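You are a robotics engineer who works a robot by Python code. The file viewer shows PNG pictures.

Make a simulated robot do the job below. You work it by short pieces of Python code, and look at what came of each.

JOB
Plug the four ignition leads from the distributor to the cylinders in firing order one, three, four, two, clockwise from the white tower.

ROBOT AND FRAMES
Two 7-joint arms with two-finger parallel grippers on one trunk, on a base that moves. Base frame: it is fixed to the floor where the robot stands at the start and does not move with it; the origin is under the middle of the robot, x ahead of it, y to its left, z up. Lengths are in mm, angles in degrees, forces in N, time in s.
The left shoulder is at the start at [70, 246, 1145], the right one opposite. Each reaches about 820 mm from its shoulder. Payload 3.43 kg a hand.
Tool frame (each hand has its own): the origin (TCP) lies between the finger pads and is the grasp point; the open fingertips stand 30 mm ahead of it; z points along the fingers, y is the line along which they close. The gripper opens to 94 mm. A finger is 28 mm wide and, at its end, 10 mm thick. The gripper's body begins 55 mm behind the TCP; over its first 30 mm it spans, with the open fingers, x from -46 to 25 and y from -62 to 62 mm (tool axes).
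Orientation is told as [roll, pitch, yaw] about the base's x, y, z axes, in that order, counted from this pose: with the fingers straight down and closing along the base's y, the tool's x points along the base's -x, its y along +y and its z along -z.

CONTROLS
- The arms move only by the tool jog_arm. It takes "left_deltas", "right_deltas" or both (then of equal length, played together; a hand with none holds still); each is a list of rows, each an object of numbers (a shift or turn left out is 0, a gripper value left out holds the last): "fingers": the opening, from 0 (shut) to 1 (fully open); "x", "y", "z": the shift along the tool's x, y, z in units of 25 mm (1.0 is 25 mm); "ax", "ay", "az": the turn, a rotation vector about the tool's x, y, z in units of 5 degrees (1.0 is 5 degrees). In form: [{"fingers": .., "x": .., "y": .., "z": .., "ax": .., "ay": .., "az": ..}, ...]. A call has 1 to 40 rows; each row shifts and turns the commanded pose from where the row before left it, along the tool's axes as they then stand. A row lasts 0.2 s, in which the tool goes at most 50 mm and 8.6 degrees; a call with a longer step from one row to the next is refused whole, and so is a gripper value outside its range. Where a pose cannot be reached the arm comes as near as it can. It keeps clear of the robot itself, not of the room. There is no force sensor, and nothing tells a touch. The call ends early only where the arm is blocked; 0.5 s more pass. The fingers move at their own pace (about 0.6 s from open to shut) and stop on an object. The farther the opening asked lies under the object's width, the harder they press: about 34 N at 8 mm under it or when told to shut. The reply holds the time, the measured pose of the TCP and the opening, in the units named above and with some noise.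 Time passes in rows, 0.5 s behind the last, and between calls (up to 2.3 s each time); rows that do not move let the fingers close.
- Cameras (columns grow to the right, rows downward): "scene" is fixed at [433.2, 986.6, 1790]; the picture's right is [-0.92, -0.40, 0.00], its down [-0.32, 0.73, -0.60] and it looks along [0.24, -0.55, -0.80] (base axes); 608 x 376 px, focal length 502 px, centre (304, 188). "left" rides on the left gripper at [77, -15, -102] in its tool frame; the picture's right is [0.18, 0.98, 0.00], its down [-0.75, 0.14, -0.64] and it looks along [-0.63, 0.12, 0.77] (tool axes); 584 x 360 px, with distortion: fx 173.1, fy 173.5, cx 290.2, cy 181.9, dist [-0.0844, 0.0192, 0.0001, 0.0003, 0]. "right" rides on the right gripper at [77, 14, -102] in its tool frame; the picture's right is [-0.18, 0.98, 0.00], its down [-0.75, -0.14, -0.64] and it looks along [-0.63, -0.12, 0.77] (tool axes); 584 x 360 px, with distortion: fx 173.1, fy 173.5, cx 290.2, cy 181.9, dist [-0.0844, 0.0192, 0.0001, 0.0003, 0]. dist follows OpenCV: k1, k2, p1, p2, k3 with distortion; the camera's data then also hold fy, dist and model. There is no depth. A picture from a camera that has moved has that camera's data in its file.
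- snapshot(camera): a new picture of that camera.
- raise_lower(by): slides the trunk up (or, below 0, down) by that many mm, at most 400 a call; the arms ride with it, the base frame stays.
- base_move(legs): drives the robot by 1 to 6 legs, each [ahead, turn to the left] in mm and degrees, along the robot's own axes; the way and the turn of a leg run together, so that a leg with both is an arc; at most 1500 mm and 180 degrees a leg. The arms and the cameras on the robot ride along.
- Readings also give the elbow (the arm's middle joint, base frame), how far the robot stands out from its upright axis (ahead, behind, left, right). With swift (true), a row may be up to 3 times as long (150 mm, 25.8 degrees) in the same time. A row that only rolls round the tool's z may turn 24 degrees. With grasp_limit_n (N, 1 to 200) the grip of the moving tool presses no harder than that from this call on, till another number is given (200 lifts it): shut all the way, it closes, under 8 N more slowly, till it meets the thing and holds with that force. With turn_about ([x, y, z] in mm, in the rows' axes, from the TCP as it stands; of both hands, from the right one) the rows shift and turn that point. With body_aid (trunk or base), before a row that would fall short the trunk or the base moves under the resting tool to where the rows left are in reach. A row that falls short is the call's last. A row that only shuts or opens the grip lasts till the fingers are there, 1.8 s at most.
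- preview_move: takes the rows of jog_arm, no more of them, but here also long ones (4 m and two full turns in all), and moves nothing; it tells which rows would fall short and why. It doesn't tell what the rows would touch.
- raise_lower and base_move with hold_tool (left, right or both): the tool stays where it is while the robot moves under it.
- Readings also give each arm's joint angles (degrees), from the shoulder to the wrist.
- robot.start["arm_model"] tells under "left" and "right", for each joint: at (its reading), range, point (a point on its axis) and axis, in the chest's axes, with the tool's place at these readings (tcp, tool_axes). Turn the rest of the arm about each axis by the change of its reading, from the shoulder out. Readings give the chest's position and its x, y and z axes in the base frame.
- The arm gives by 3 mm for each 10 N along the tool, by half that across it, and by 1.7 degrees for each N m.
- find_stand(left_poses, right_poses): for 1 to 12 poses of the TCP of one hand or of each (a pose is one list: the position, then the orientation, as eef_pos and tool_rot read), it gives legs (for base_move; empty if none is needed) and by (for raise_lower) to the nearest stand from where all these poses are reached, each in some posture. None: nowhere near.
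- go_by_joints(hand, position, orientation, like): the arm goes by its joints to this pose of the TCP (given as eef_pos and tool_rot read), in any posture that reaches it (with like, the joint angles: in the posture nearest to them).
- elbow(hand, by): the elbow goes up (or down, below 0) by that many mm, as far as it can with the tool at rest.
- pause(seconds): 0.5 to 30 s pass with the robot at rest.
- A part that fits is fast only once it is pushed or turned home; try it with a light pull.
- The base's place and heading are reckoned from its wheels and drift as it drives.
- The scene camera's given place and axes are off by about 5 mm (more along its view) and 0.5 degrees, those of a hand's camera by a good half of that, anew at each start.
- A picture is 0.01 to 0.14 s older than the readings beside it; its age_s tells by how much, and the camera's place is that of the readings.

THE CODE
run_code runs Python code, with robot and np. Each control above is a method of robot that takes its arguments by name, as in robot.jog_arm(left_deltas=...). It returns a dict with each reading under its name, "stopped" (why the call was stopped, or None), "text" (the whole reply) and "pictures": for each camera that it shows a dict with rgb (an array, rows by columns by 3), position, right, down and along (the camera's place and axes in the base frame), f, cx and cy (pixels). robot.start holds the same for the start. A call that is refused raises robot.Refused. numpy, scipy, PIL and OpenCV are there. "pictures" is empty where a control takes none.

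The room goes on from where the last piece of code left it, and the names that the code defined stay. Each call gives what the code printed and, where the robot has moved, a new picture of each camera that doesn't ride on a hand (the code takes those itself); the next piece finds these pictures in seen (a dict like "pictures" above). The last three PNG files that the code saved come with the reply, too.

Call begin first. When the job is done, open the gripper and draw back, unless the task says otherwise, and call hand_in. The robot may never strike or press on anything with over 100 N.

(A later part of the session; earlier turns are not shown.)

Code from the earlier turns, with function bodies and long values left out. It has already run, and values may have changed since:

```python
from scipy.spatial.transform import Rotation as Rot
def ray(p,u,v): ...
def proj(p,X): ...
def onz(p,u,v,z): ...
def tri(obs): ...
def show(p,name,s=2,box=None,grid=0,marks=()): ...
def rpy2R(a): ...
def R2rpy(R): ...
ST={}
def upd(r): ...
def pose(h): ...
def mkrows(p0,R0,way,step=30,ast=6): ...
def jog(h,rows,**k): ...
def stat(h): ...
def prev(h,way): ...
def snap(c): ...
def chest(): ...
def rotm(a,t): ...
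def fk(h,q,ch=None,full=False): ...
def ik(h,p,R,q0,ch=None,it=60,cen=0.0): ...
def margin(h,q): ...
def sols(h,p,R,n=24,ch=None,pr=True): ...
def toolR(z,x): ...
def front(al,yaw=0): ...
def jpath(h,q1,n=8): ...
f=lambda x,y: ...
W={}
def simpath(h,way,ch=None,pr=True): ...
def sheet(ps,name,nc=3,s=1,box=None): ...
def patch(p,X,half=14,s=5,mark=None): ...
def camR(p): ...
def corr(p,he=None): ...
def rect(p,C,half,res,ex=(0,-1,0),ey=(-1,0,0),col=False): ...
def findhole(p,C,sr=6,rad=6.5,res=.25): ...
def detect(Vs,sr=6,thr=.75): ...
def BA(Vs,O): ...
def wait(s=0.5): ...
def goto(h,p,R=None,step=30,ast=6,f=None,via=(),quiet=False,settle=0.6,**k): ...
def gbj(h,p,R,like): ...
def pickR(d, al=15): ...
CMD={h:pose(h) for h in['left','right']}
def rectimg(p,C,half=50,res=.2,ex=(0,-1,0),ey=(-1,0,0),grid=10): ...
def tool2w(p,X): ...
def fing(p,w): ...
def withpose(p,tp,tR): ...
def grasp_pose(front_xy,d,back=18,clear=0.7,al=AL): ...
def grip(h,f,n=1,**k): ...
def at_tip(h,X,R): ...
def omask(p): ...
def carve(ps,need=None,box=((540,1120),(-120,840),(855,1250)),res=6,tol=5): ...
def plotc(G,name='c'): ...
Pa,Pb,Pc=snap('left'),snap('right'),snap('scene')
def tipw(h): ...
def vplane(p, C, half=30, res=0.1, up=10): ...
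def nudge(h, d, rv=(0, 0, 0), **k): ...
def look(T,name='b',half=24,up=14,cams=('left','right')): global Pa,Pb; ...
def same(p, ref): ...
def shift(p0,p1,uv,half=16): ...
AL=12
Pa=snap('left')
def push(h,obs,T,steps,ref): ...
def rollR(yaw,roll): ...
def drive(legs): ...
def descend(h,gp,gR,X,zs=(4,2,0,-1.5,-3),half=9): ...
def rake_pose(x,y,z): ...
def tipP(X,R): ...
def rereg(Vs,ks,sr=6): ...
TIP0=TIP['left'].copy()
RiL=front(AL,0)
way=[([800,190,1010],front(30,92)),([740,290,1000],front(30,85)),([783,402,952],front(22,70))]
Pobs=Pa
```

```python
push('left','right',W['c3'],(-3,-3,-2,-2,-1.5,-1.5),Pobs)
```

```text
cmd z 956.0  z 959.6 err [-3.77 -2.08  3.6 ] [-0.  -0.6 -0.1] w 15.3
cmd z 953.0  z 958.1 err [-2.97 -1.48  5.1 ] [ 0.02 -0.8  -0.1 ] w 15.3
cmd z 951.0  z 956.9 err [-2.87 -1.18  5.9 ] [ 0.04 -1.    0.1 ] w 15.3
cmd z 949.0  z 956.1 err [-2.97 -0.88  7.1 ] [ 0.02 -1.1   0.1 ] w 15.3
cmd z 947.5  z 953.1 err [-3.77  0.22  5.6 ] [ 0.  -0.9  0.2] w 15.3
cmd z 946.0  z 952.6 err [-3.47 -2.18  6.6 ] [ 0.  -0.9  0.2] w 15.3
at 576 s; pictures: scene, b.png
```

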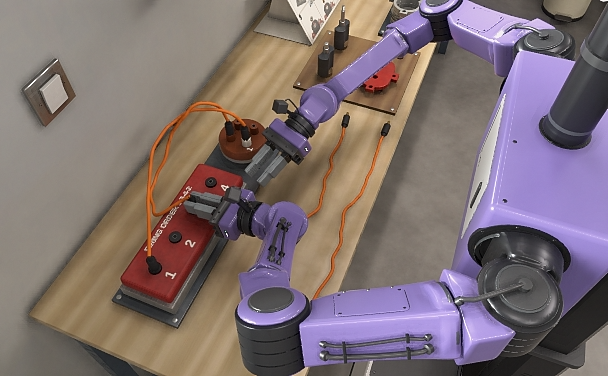

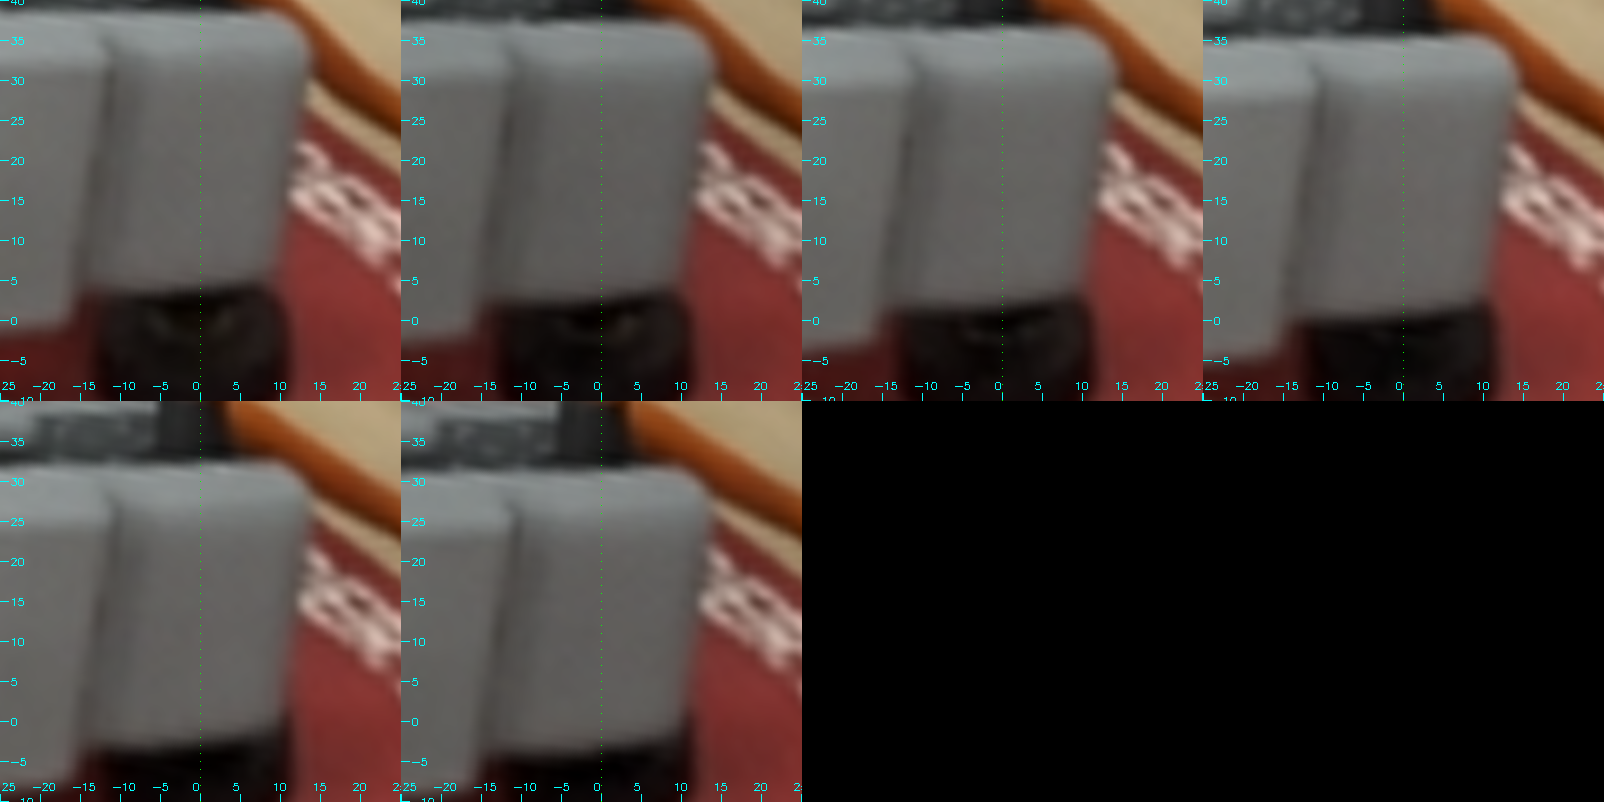

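```python
push('left','right',W['c3'],(-1.2,7,3,-7.5,4.3),Pobs)
grip('left',0.32)
p,R=CMD['left'];goto('left',p-50*R[:,2]+[0,0,8],R,step=10)
look(W['c3'],'c',half=30,up=20,cams=('right','left'));show(Pb,'a',2.5)
```

```text
cmd z 944.8  z 952.5 err [-3.47 -2.18  7.7 ] [ 0.  -1.   0.2] w 15.3
cmd z 951.8  z 952.9 err [-2.97 -2.08  1.1 ] [-0.  -0.2 -0.1] w 15.3
cmd z 954.8  z 953.9 err [-2.47 -1.48 -0.9 ] [-0.13  0.1  -0.19] w 15.3
cmd z 947.3  z 952.8 err [-2.17 -0.98  5.5 ] [-0.08 -0.8  -0.09] w 15.3
cmd z 951.6  z 953.0 err [-1.77 -1.08  1.4 ] [ 0.06 -0.3  -0.01] w 15.3
left width 30.7
left [806.3 534.9 970. ] err [-1.86 -1.88  0.81] [ 0.06 -0.3  -0.01] w 30.7 q [ 92.  33.  54. 114. -36.  90.  94.]
right in picture = [ 0.88 -0.47  0.  ] cam [ 771.55  335.93 1061.09]
right in picture = [-0.09 -1.    0.  ] cam [ 717.3   547.41 1065.71]
at 587 s; pictures: scene, b.png, c.png, a.png
```

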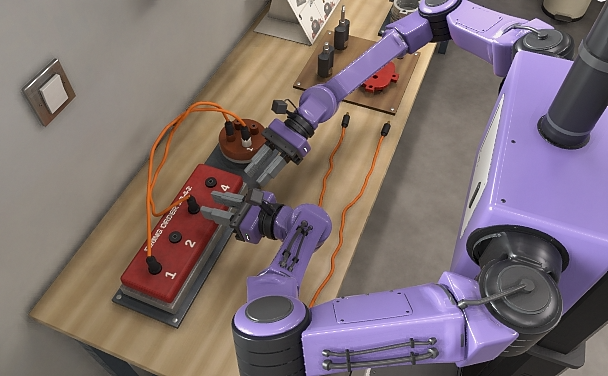

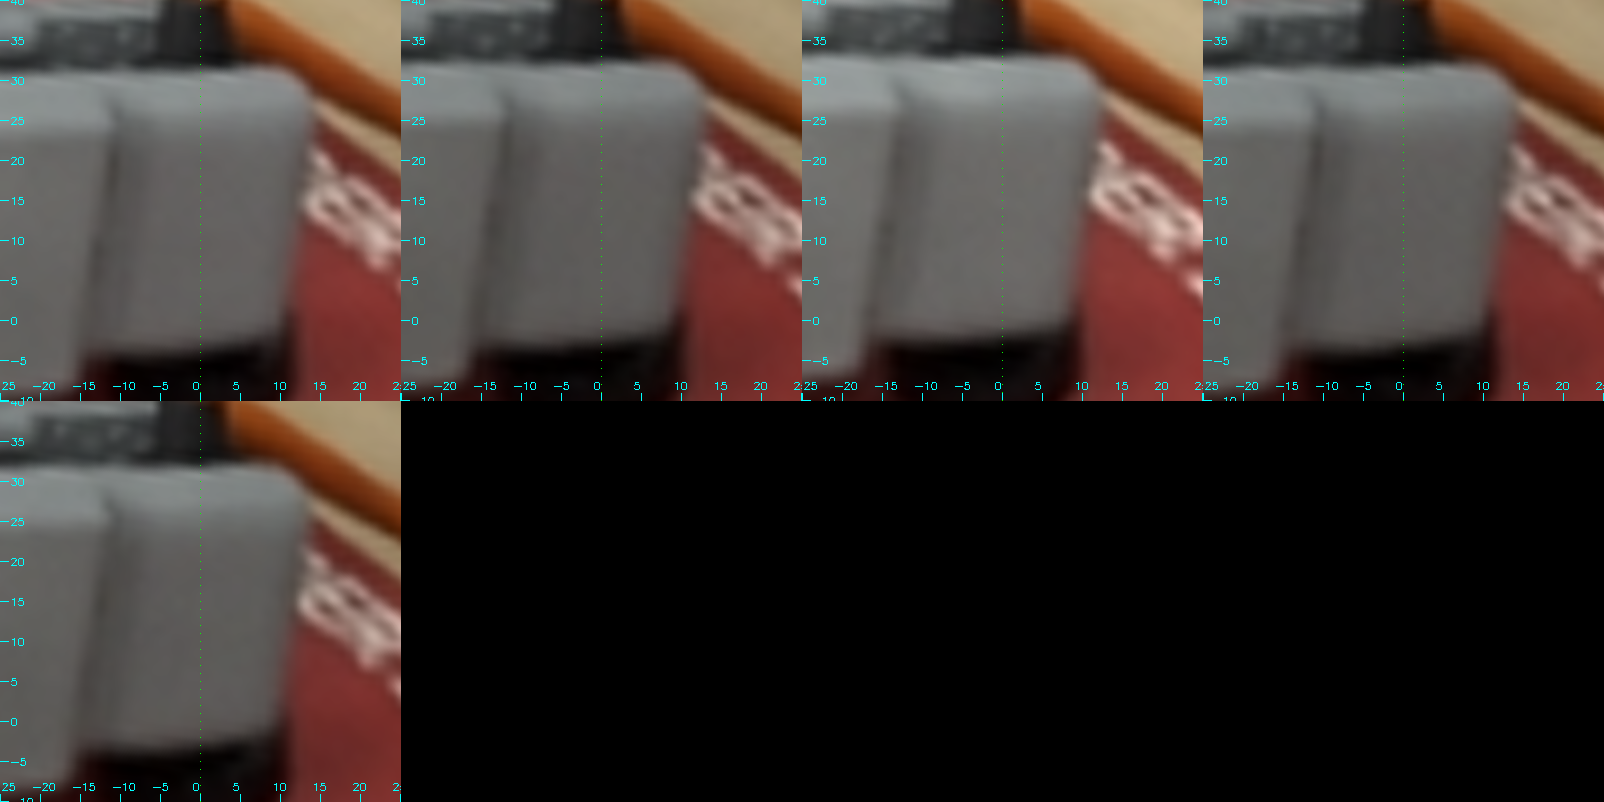

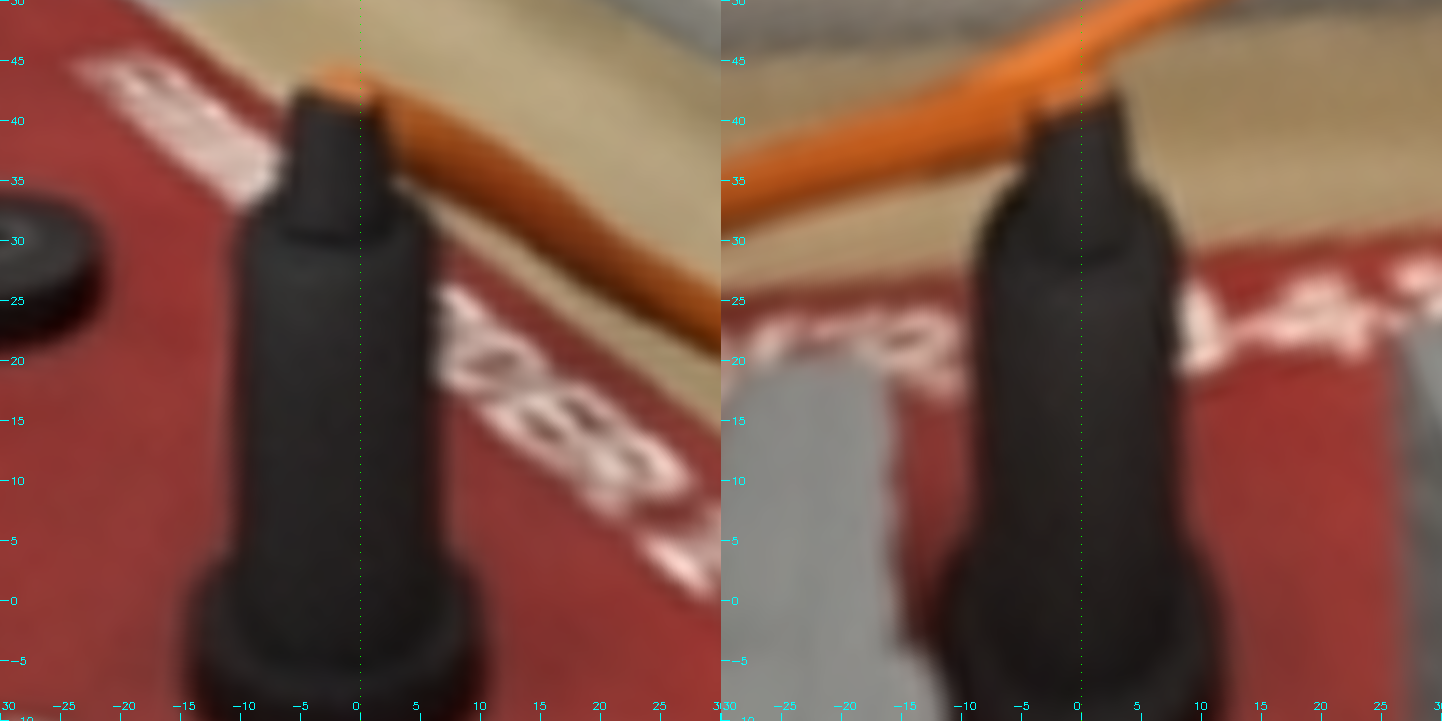

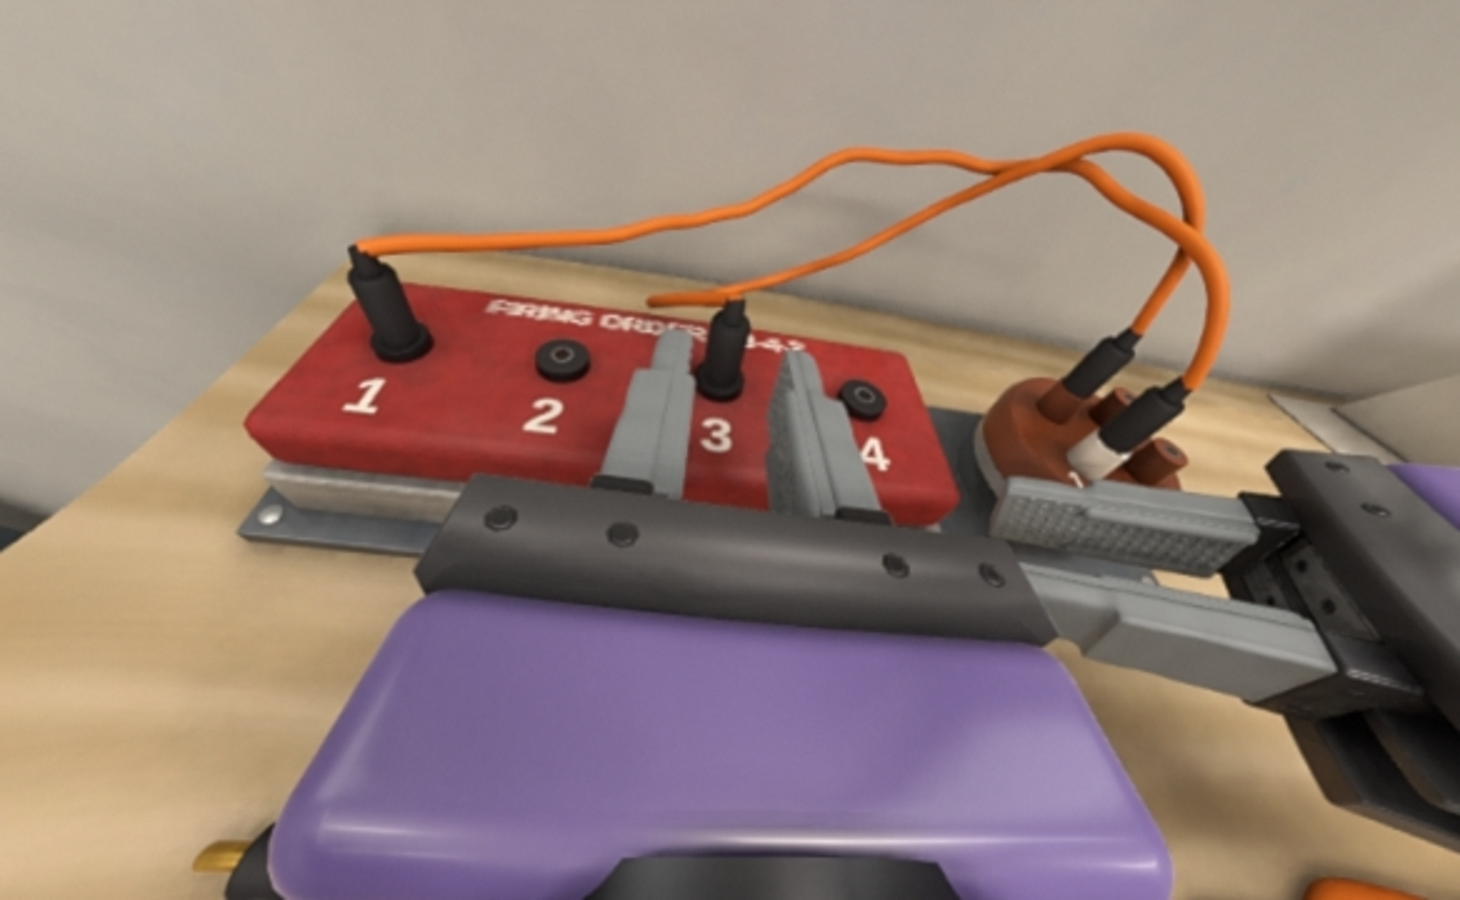

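```python
way=[([735,330,985],front(40,80)),([715,160,960],front(65,70)),([705,100,935],front(68,60))]
if simpath('right',way): goto('right',*way[-1],via=way[:-1],step=22,ast=4,f=0.9)
way=[([760,560,990],front(40,0)),([700,660,940],front(65,0))]
if simpath('left',way): goto('left',*way[-1],via=way[:-1],step=22,ast=4,f=0.9)
G1=snap('left');G2=snap('right')
sheet([rectimg(G1,[690,655,861],40,.12),rectimg(G2,[700,105,861],40,.12)],'b',2)
print(corr(G1)['position'],corr(G2)['position'])
```

```text
[735. 330. 985.] True 31 [ 98.  58.  65. 113. 115.  33. -56.] el [ 516.  -66. 1214.]
[715. 160. 960.] True 26 [114.  76.  52. 118.  85.  61. -49.] el [ 434. -116. 1224.]
[705. 100. 935.] True 26 [114.  85.  49. 118.  77.  64. -45.] el [ 394. -129. 1204.]
right [705. 100. 935.] err [-4.3 -1.9 -0.7] [ 0.22 -0.02 -0.36] w 84.7 q [118.  87.  46. 119.  76.  64. -46.]
[760. 560. 990.] True 19 [103.  46.  60. 125.  10.  76.  77.] el [ 501.  849. 1239.]
[700. 660. 940.] True 17 [107.  65.  55. 126.  41.  68.  49.] el [ 423.  906. 1229.]
left [700. 660. 940.] err [-1.9 -0.7  1.4] [ 0.27 -0.4  -0.07] w 84.4 q [109.  64.  53. 127.  40.  68.  50.]
[ 721.82  673.63 1070.23] [ 728.    120.67 1054.37]
at 595 s; pictures: scene, b.png
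```

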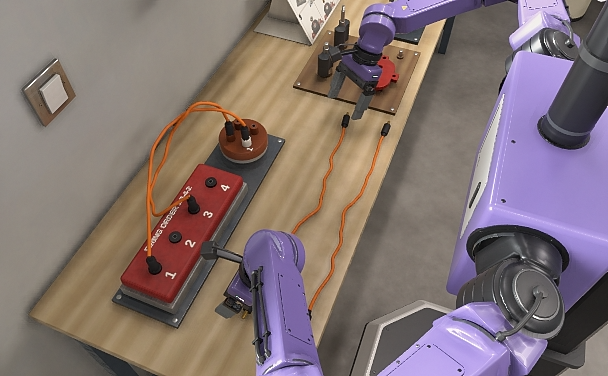

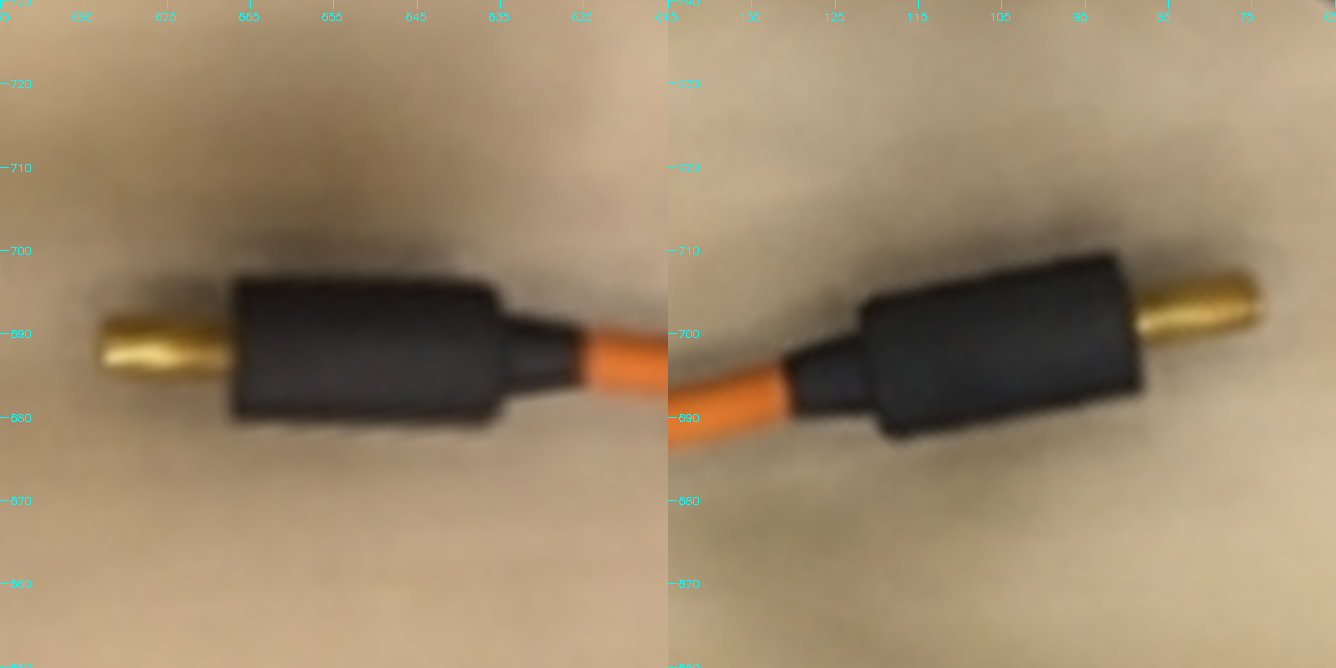

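```python
def approach(h,face,d,via,f=0.32):
    gp,gR=grasp_pose(face,d,back=18.5,al=AL)
    way=via+[(gp+[0,0,28],gR)]
    assert simpath(h,way+[(gp,gR)])
    assert goto(h,*way[-1],via=way[:-1],f=f)
    goto(h,gp+[0,0,4],gR,step=8,quiet=True)
    Q=descend(h,gp,gR,[face[0],face[1],861],zs=(2,0.5,-1,-2.5))
    return gp,gR,Q
gpR,gRR,QR=approach('right',[701.3,89.5],[0.19,-0.98],[([703,110,935],front(90,90))])
gpL,gRL,QL=approach('left',[688.3,667.3],[0.02,1],[([690,650,940],front(88,-50))])
sheet([QL,QR],'a',2,6,(235,100,345,200))
```

```text
[703. 110. 935.] True 27 [117.  68.  46. 115.  68.  82. -67.] el [ 467.  -97. 1244.]
[697. 114. 911.] True 27 [115.  60.  43. 117.  57.  84. -66.] el [ 498.  -75. 1253.]
[697. 114. 883.] True 29 [110.  58.  43. 115.  56.  80. -63.] el [ 507.  -71. 1242.]
right [696.6 113.8 911.3] err [-2.99 -1.09 -0.36] [ 0.02 -0.1  -0.35] w 30.0 q [119.  58.  38. 118.  59.  81. -64.]
2 err [-1.69 -0.19 -0.56] moved fraction 1.00
0.5 err [-1.79 -0.99 -0.66] moved fraction 1.00
-1 err [-2.19 -0.49  0.14] moved fraction 0.72
-2.5 err [-2.09 -0.49  1.64] moved fraction 0.02
[690. 650. 940.] True 19 [112.  53.  52. 113.  73.  77. -21.] el [ 467.  875. 1258.]
[688. 643. 911.] True 32 [111.  40.  48. 110.  67.  81. -53.] el [ 511.  831. 1269.]
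[688. 643. 883.] True 36 [107.  39.  48. 108.  65.  79. -51.] el [ 518.  828. 1253.]
left [687.8 642.6 911.3] err [-2.51  0.73  0.74] [-0.11 -0.39  0.06] w 29.9 q [114.  38.  44. 111.  70.  78. -51.]
2 err [-2.71  0.13  2.44] moved fraction 1.00
0.5 err [-2.01  1.33  0.24] moved fraction 1.21
-1 err [-2.41  0.23  1.04] moved fraction 1.49
-2.5 err [-2.81  2.13  2.64] moved fraction 0.20
at 616 s; pictures: scene, a.png
```

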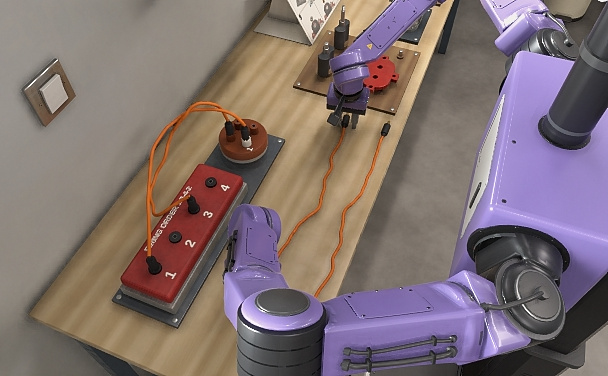

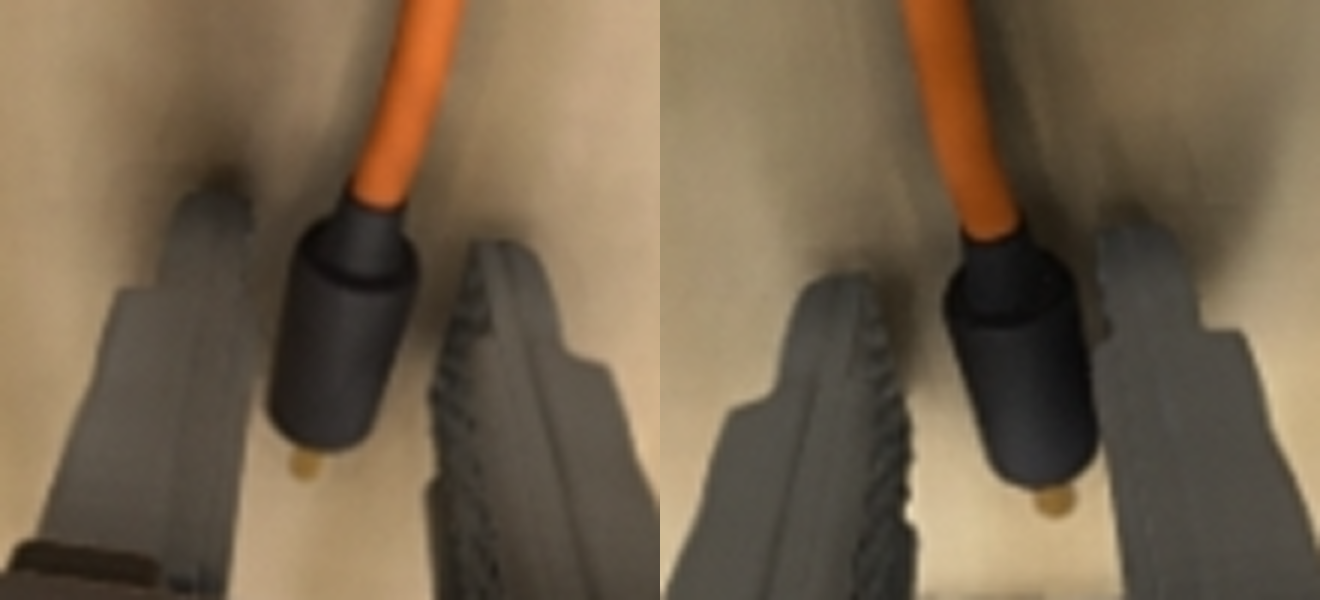

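```python
def rowsN(p0,R0_,p1,R1_,n):
    rv=Rot.from_matrix(R0_.T@R1_).as_rotvec();dp=(np.array(p1,float)-p0)/n;dR=Rot.from_rotvec(rv/n).as_matrix();R=R0_;rows=[]
    for i in range(n):
        d=R.T@dp/25;a=np.degrees(rv/n)/5
        rows.append(dict(x=float(d[0]),y=float(d[1]),z=float(d[2]),ax=float(a[0]),ay=float(a[1]),az=float(a[2])));R=R@dR
    return rows
def goto2(L,Rr_,step=14,ast=4):
    T={'left':L,'right':Rr_}
    for h in T: assert simpath(h,[T[h]],pr=False),h
    n=int(np.ceil(max(max(np.linalg.norm(np.array(T[h][0])-CMD[h][0])/step,np.degrees(Rot.from_matrix(CMD[h][1].T@T[h][1]).magnitude())/ast) for h in T)))
    assert n<=40
    r=upd(robot.jog_arm(**{h+'_deltas':rowsN(*CMD[h],*T[h],n) for h in T}));wait(.5)
    for h in T:
        CMD[h]=pose(h) if r.get('stopped') else (np.array(T[h][0],float),T[h][1])
        print(h,'err',pose(h)[0]-T[h][0],'w',ST[h+'_grip_width'],np.round(ST[h+'_joint angles']))
    assert not r.get('stopped')
goto('right',gpR+[1,0,-0.3],gRR,quiet=True);goto('left',gpL+[0,0,-0.9],gRL,quiet=True)
grip('right',0);grip('left',0);TIP={'left':TIP0.copy(),'right':TIP0.copy()}
ims=[]
goto2(([690,630,940],gRL),([700,135,940],gRR));ims.append(snap('scene'))
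goto2(([730,630,1060],front(65,-80)),([775,200,1050],front(60,92)));ims.append(snap('scene'))
goto2(([770,640,1120],front(55,-35)),([830,245,1090],front(25,92)));ims.append(snap('scene'))
sheet(ims,'a',3,2,(100,0,400,330))
```

```text
right width 16.4
left width 16.6
left err [-0.9  0.5 -0.9] w 16.6 [118.  37.  45. 111.  72.  81. -53.]
right err [-0.5 -2.3 -1.7] w 16.4 [122.  56.  40. 118.  62.  84. -64.]
left err [-1.4 -1.4  0.2] w 16.6 [119.  60.  60. 106.  99.  75. -68.]
right err [-1.4 -2.7 -1.9] w 16.4 [114.  61.  61.  99. 105.  77. -84.]
left err [-2.  -3.2 -0.9] w 16.6 [126.  64.  61. 114.  83.  62.  -7.]
right err [-1.1 -2.  -0.9] w 16.4 [  95.   56.   77.   81.  140.   74. -108.]
at 630 s; pictures: scene, a.png
```

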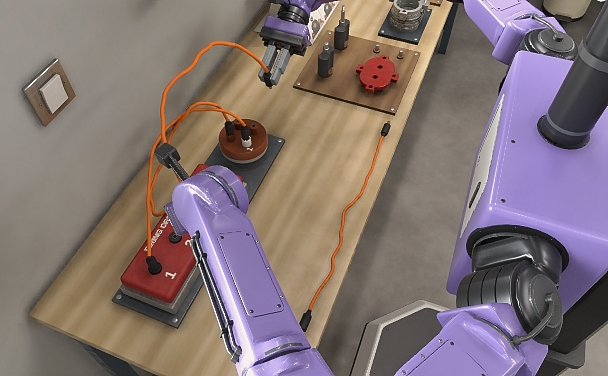

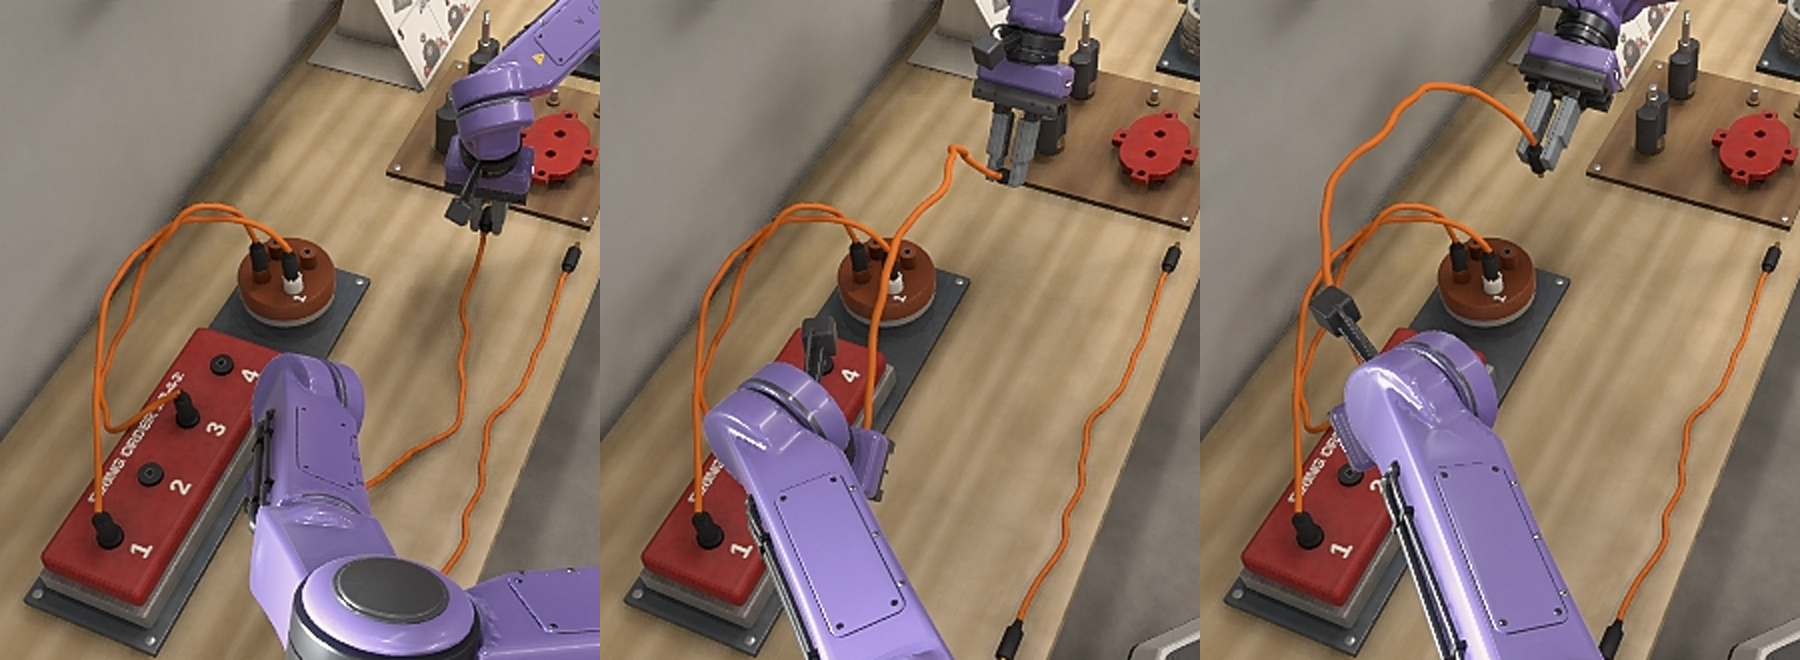

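```python
Ri=front(AL,92)
goto2(([810,600,1110],front(35,0)),(at_tip('right',W['t4']+[0,-10,90],Ri),Ri))
goto2(([830,540,1075],front(22,0)),(at_tip('right',W['t4']+[0,2.5,22],Ri),Ri),step=10)
ims=[snap('scene')]
goto('left',at_tip('left',W['c4']+[-10,0,45],RiL),RiL,step=10,ast=3);ims.append(snap('scene'))
look(W['t4'],half=35,up=25);show(Pa,'a',2.5,grid=50)
sheet([Pa,Pb],'c',2,6,(235,100,345,200))
```

```text
left err [-1.9 -0.9 -1.7] w 16.6 [121.  51.  59. 122.  28.  67.  66.]
right err [-1.86 -3.17 -0.56] w 16.4 [  84.   37.   82.   46.  147.   92. -127.]
left err [-2.5 -0.6  0.7] w 16.6 [112.  38.  58. 118.   0.  75.  86.]
right err [ 0.44 -1.97 -1.66] w 16.4 [  77.   30.   83.   35.  146.   95. -135.]
left [ 846.   458.4 1012.8] err [-3.01 -0.34  0.2 ] [ 0.15 -0.    0.08] w 16.6 q [100.  17.  55. 104. -19.  89.  95.]
right in picture = [-0.77 -0.63  0.  ] cam [ 754.2   470.83 1107.63]
right in picture = [0.99 0.15 0.  ] cam [ 922.41  179.9  1096.08]
at 640 s; pictures: scene, b.png, a.png, c.png
```

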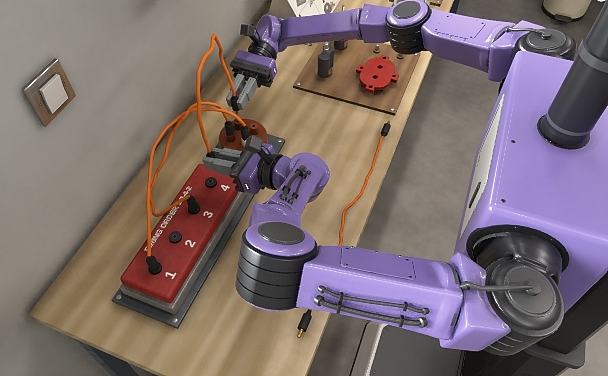

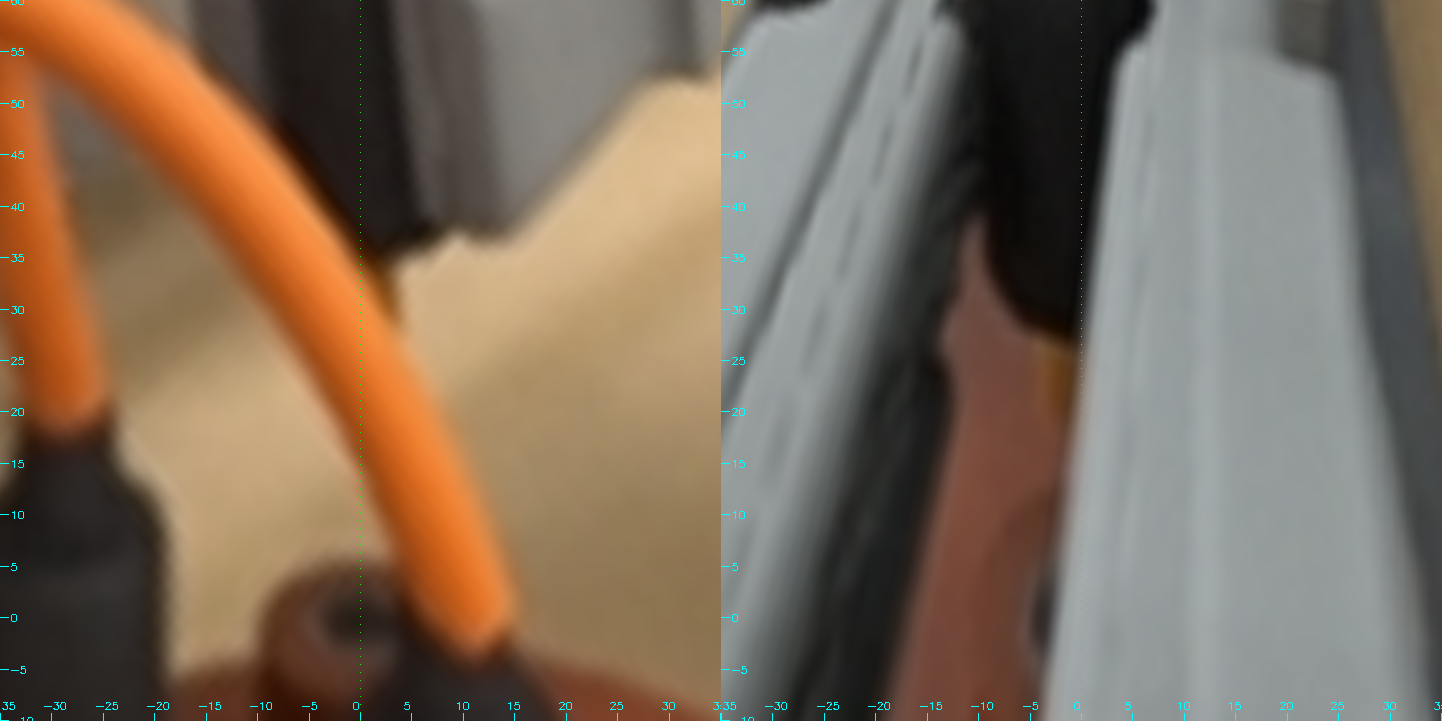

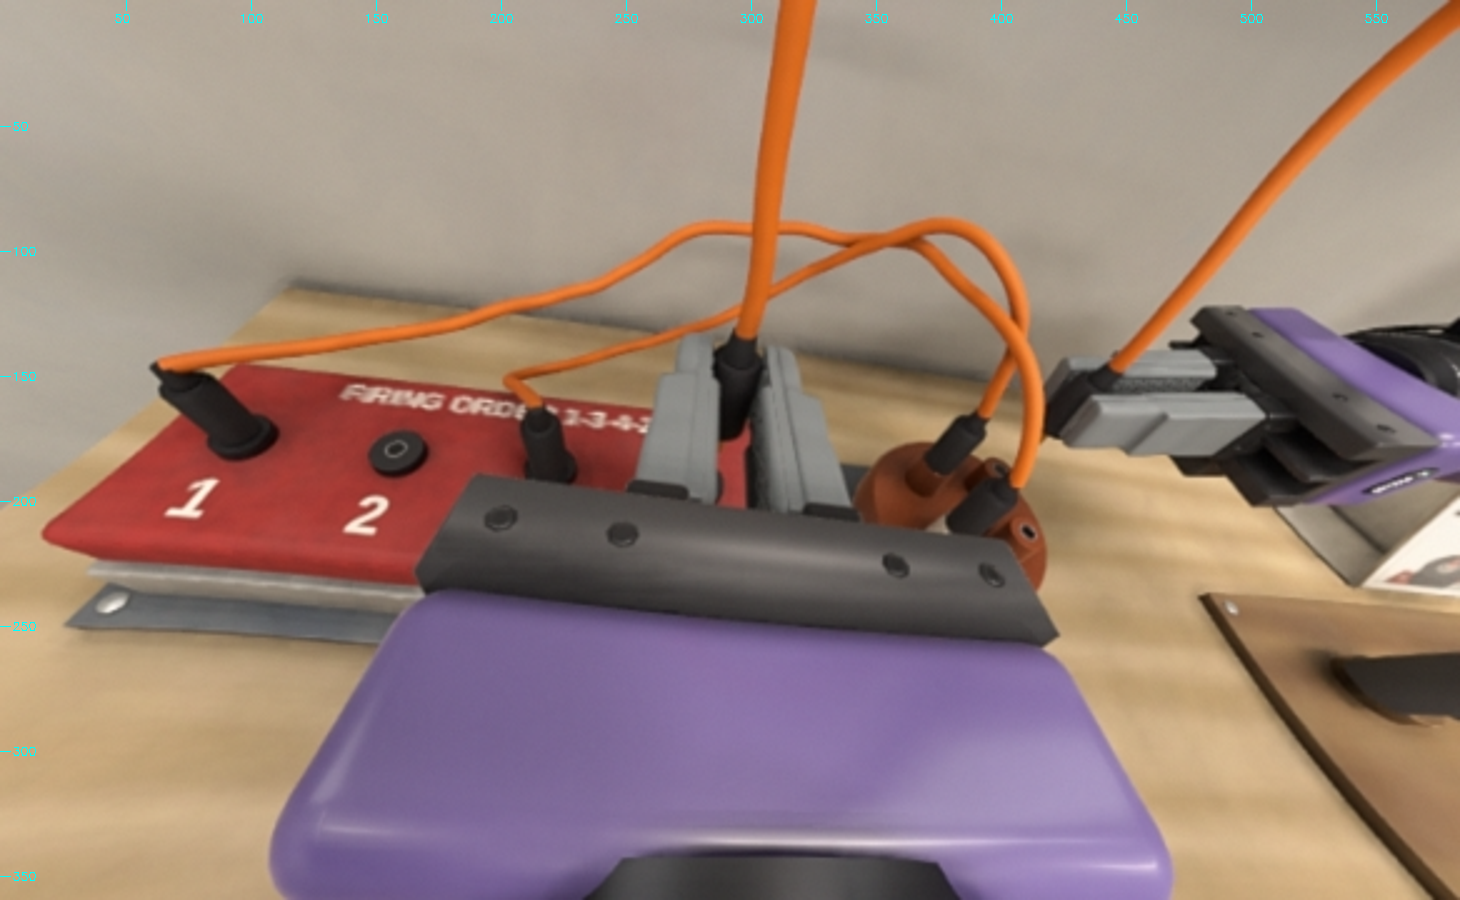

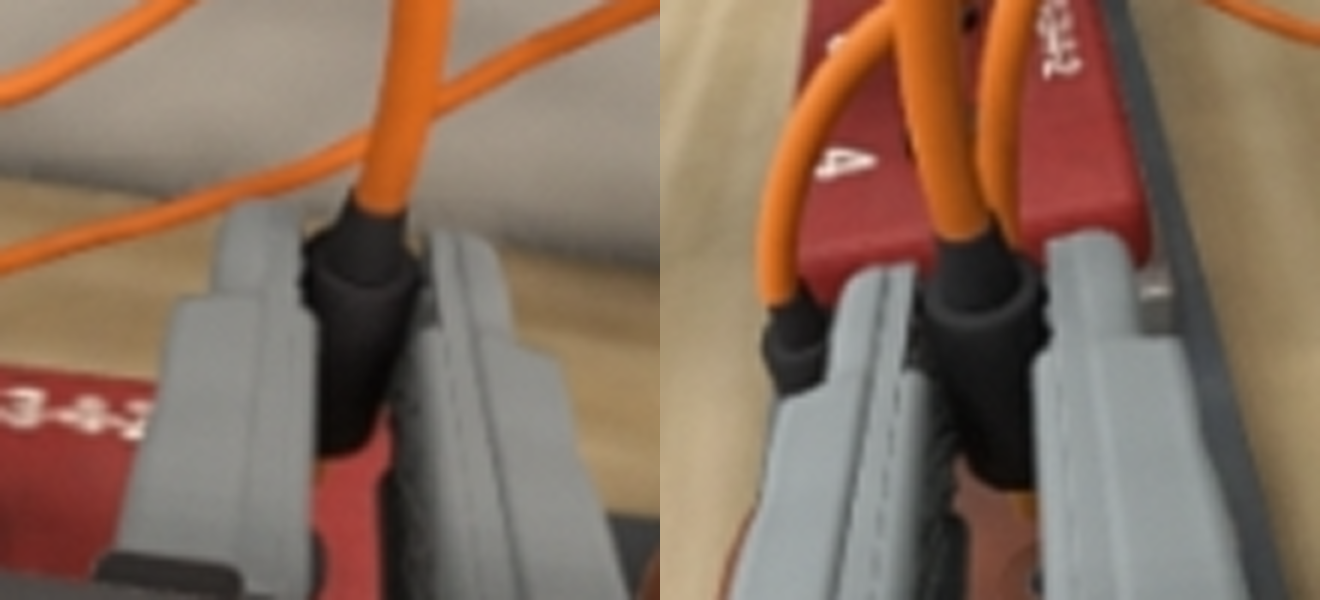

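```python
way=[([790,420,1000],RiL),([775,365,965],front(15,0))]
if simpath('left',way): goto('left',*way[-1],via=way[:-1],step=12)
nudge('right',[0,0,-14])
look(W['t4'],half=25,up=15)
```

```text
[ 790.  420. 1000.] True 34 [ 98.  11.  55. 108. -23. 102.  92.] el [ 582.  697. 1228.]
[775. 365. 965.] True 25 [ 91.   2.  58.  99. -23. 105.  89.] el [ 587.  650. 1191.]
left [775. 365. 965.] err [-2.9 -1.5 -0.6] [ 0.08 -0.1   0.29] w 16.6 q [ 94.  -0.  55. 100. -20. 104.  92.]
right [907.9 262.3 988. ] err [ 1.34 -1.57 -1.16] [ 0.1  -0.12 -0.39] w 16.4 q [  75.   27.   83.   31.  146.   98. -137.]
right in picture = [-0.4  -0.92  0.  ] cam [ 689.72  378.51 1064.79]
right in picture = [0.99 0.15 0.  ] cam [ 923.21  179.5  1082.58]
at 645 s; pictures: scene, b.png
```

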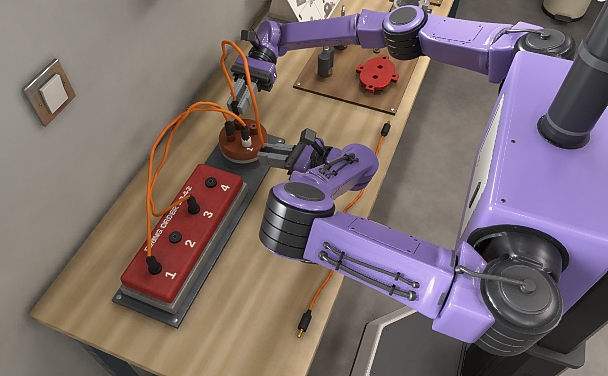

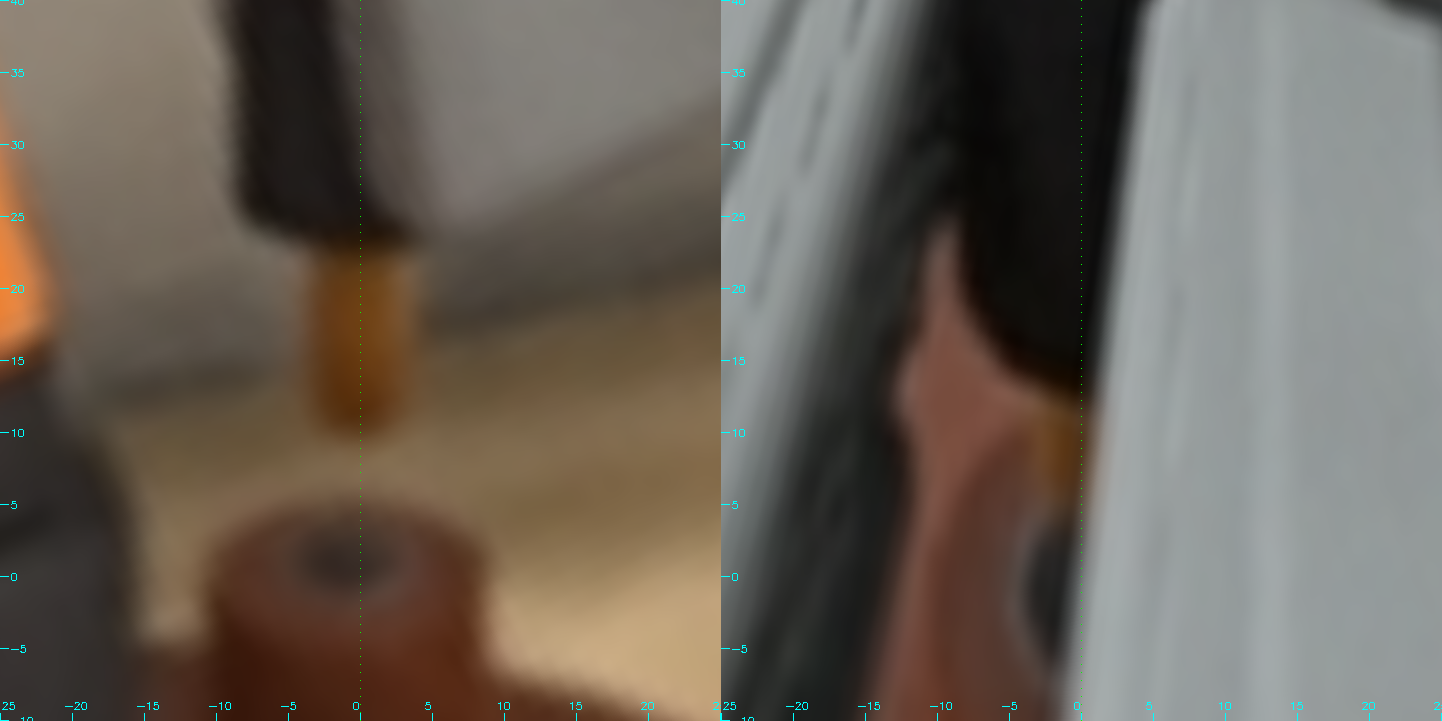

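```python
Pobs=Pa
nudge('right',[0,0.9,-4])
push('right','left',W['t4'],(-5,-4,-3,-2),Pobs)
```

```text
right [907.9 263.2 984. ] err [ 0.24 -3.47  0.04] [ 0.1  -0.12 -0.39] w 16.4 q [  75.   27.   83.   30.  146.   98. -137.]
cmd z 979.0  z 978.8 err [-0.56 -2.67 -0.16] [ 0.1  -0.12 -0.39] w 16.4
cmd z 975.0  z 974.6 err [-2.36 -2.37 -0.36] [ 0.11 -0.16 -0.48] w 16.4
cmd z 972.0  z 972.5 err [-0.06 -1.77  0.54] [ 0.32 -0.4  -0.46] w 16.4
cmd z 970.0  z 971.9 err [ 0.64 -1.87  1.94] [ 0.42 -0.33 -0.56] w 16.4
at 652 s; pictures: scene, b.png
```

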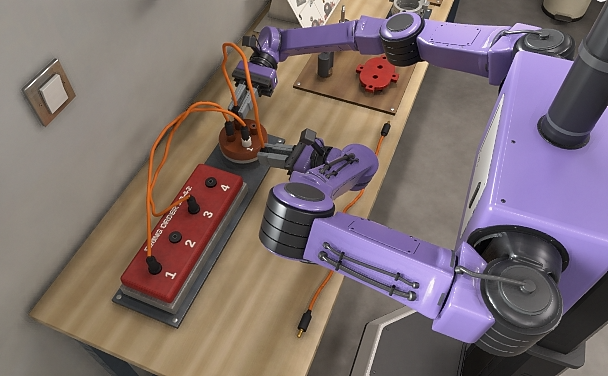

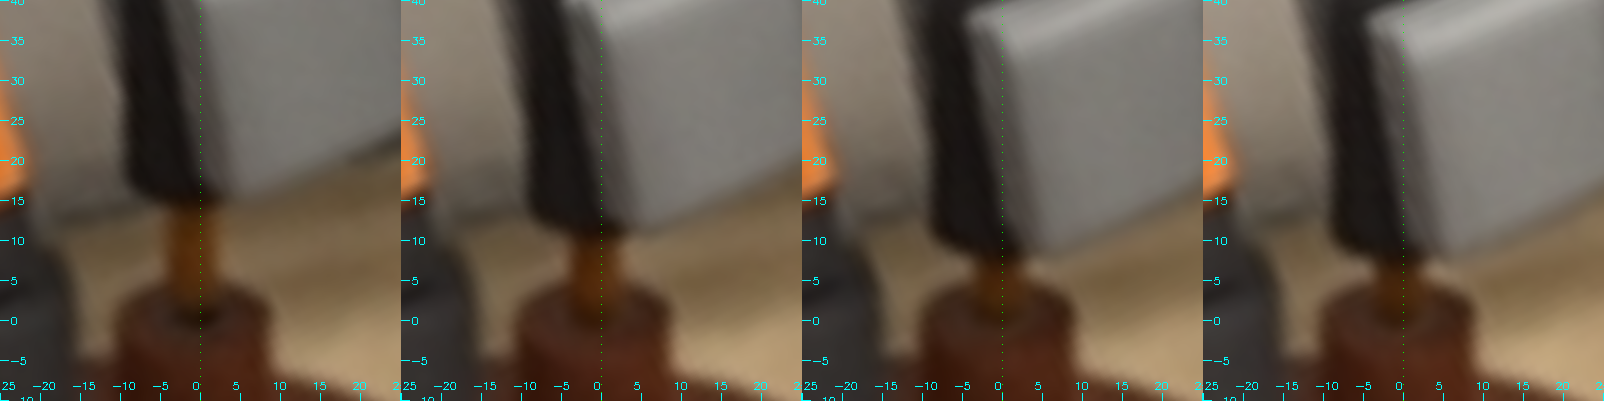

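```python
push('right','left',W['t4'],(-3,-3,-2,-2,-1.5,-1.5),Pobs)
```

```text
cmd z 967.0  z 968.2 err [-0.86 -1.57  1.24] [ 0.31 -0.32 -0.57] w 16.4
cmd z 964.0  z 967.7 err [-0.96 -2.37  3.74] [ 0.62 -0.38 -0.56] w 16.4
cmd z 962.0  z 966.9 err [ 0.44 -2.57  4.94] [ 0.62 -0.42 -0.55] w 16.4
cmd z 960.0  z 965.7 err [-0.56 -2.37  5.74] [ 1.02 -0.47 -0.75] w 16.4
cmd z 958.5  z 964.6 err [-0.76 -1.67  6.14] [ 0.93 -0.57 -0.84] w 16.4
cmd z 957.0  z 961.0 err [-1.46 -2.17  4.04] [ 0.73 -0.49 -0.55] w 16.4
at 660 s; pictures: scene, b.png
```

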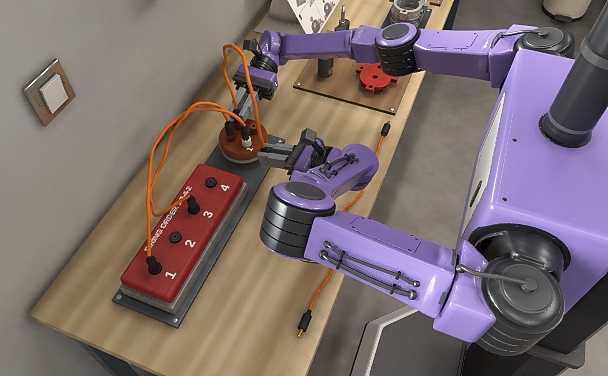

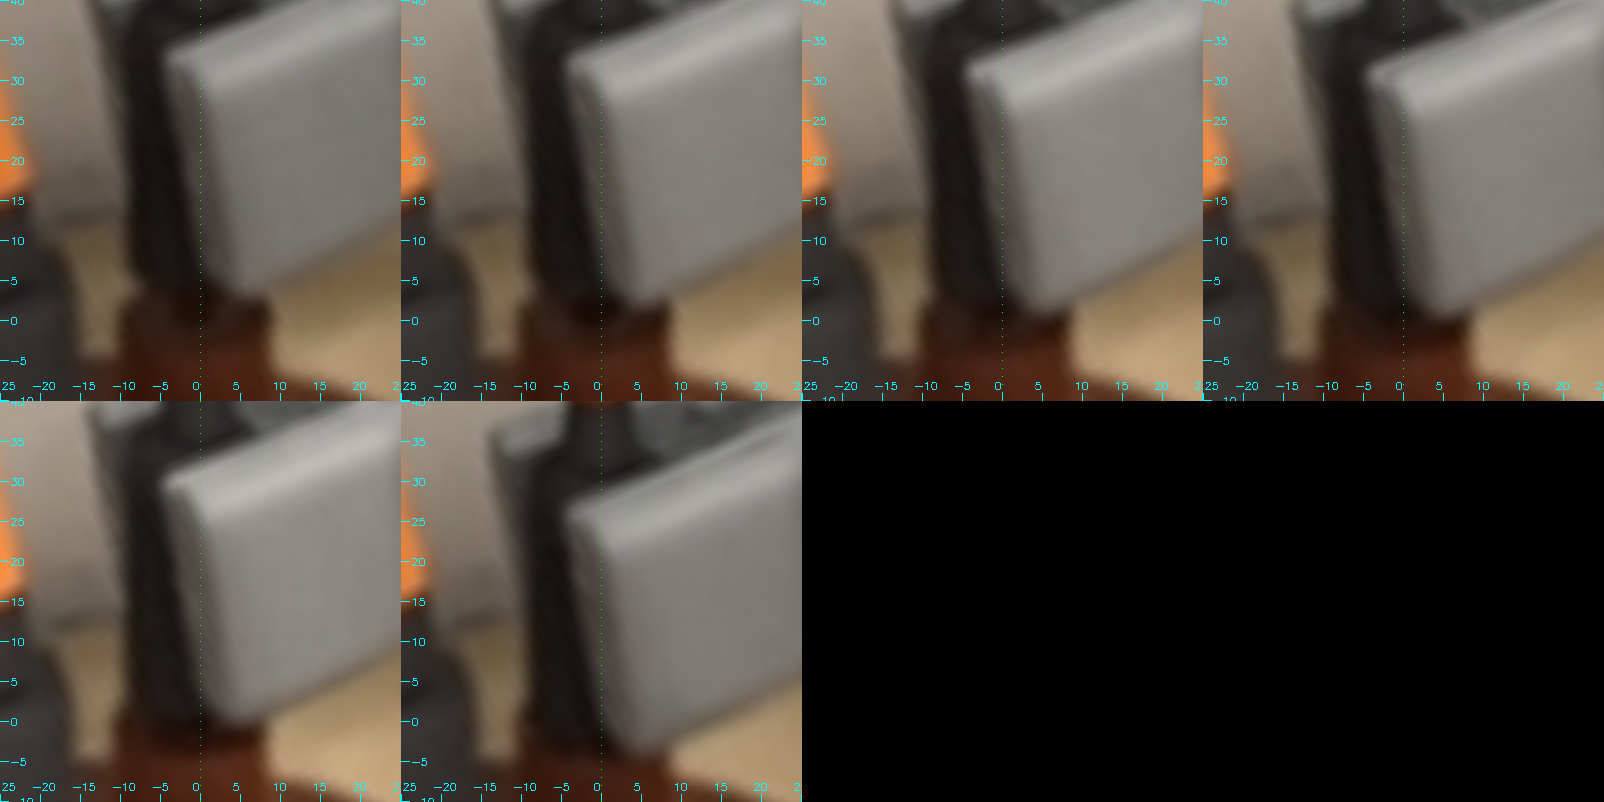

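```python
push('right','left',W['t4'],(-1.5,-1,7,3,-7.5,4.2),Pobs)
grip('right',0.3)
p,R=CMD['right'];goto('right',p-55*R[:,2]+[-10,0,10],R,via=[(p-25*R[:,2]+[0,0,3],R)],step=10)
look(W['t4'],'c',half=30,up=20)
```

```text
cmd z 955.5  z 961.6 err [-1.16 -2.17  6.14] [ 0.83 -0.48 -0.65] w 16.4
cmd z 954.5  z 961.6 err [-1.16 -2.27  7.14] [ 0.83 -0.48 -0.65] w 16.4
cmd z 961.5  z 961.8 err [-0.96 -1.87  0.34] [ 0.21 -0.28 -0.57] w 16.4
cmd z 964.5  z 962.0 err [-0.76 -1.67 -2.46] [-0.2  -0.01 -0.2 ] w 16.4
cmd z 957.0  z 961.7 err [-0.96 -2.17  4.74] [ 0.72 -0.35 -0.46] w 16.4
cmd z 961.2  z 961.8 err [-0.86 -1.87  0.64] [ 0.21 -0.18 -0.38] w 16.4
right width 28.4
right [899.7 209.4 982.6] err [-1.43 -2.4  -0.09] [ 0.21 -0.18 -0.58] w 28.4 q [  73.   31.   88.   28.  138.  106. -142.]
right in picture = [-0.39 -0.92  0.  ] cam [ 689.52  377.61 1063.79]
right in picture = [1.   0.04 0.  ] cam [ 913.52  126.2  1078.18]
at 672 s; pictures: scene, b.png, c.png
```

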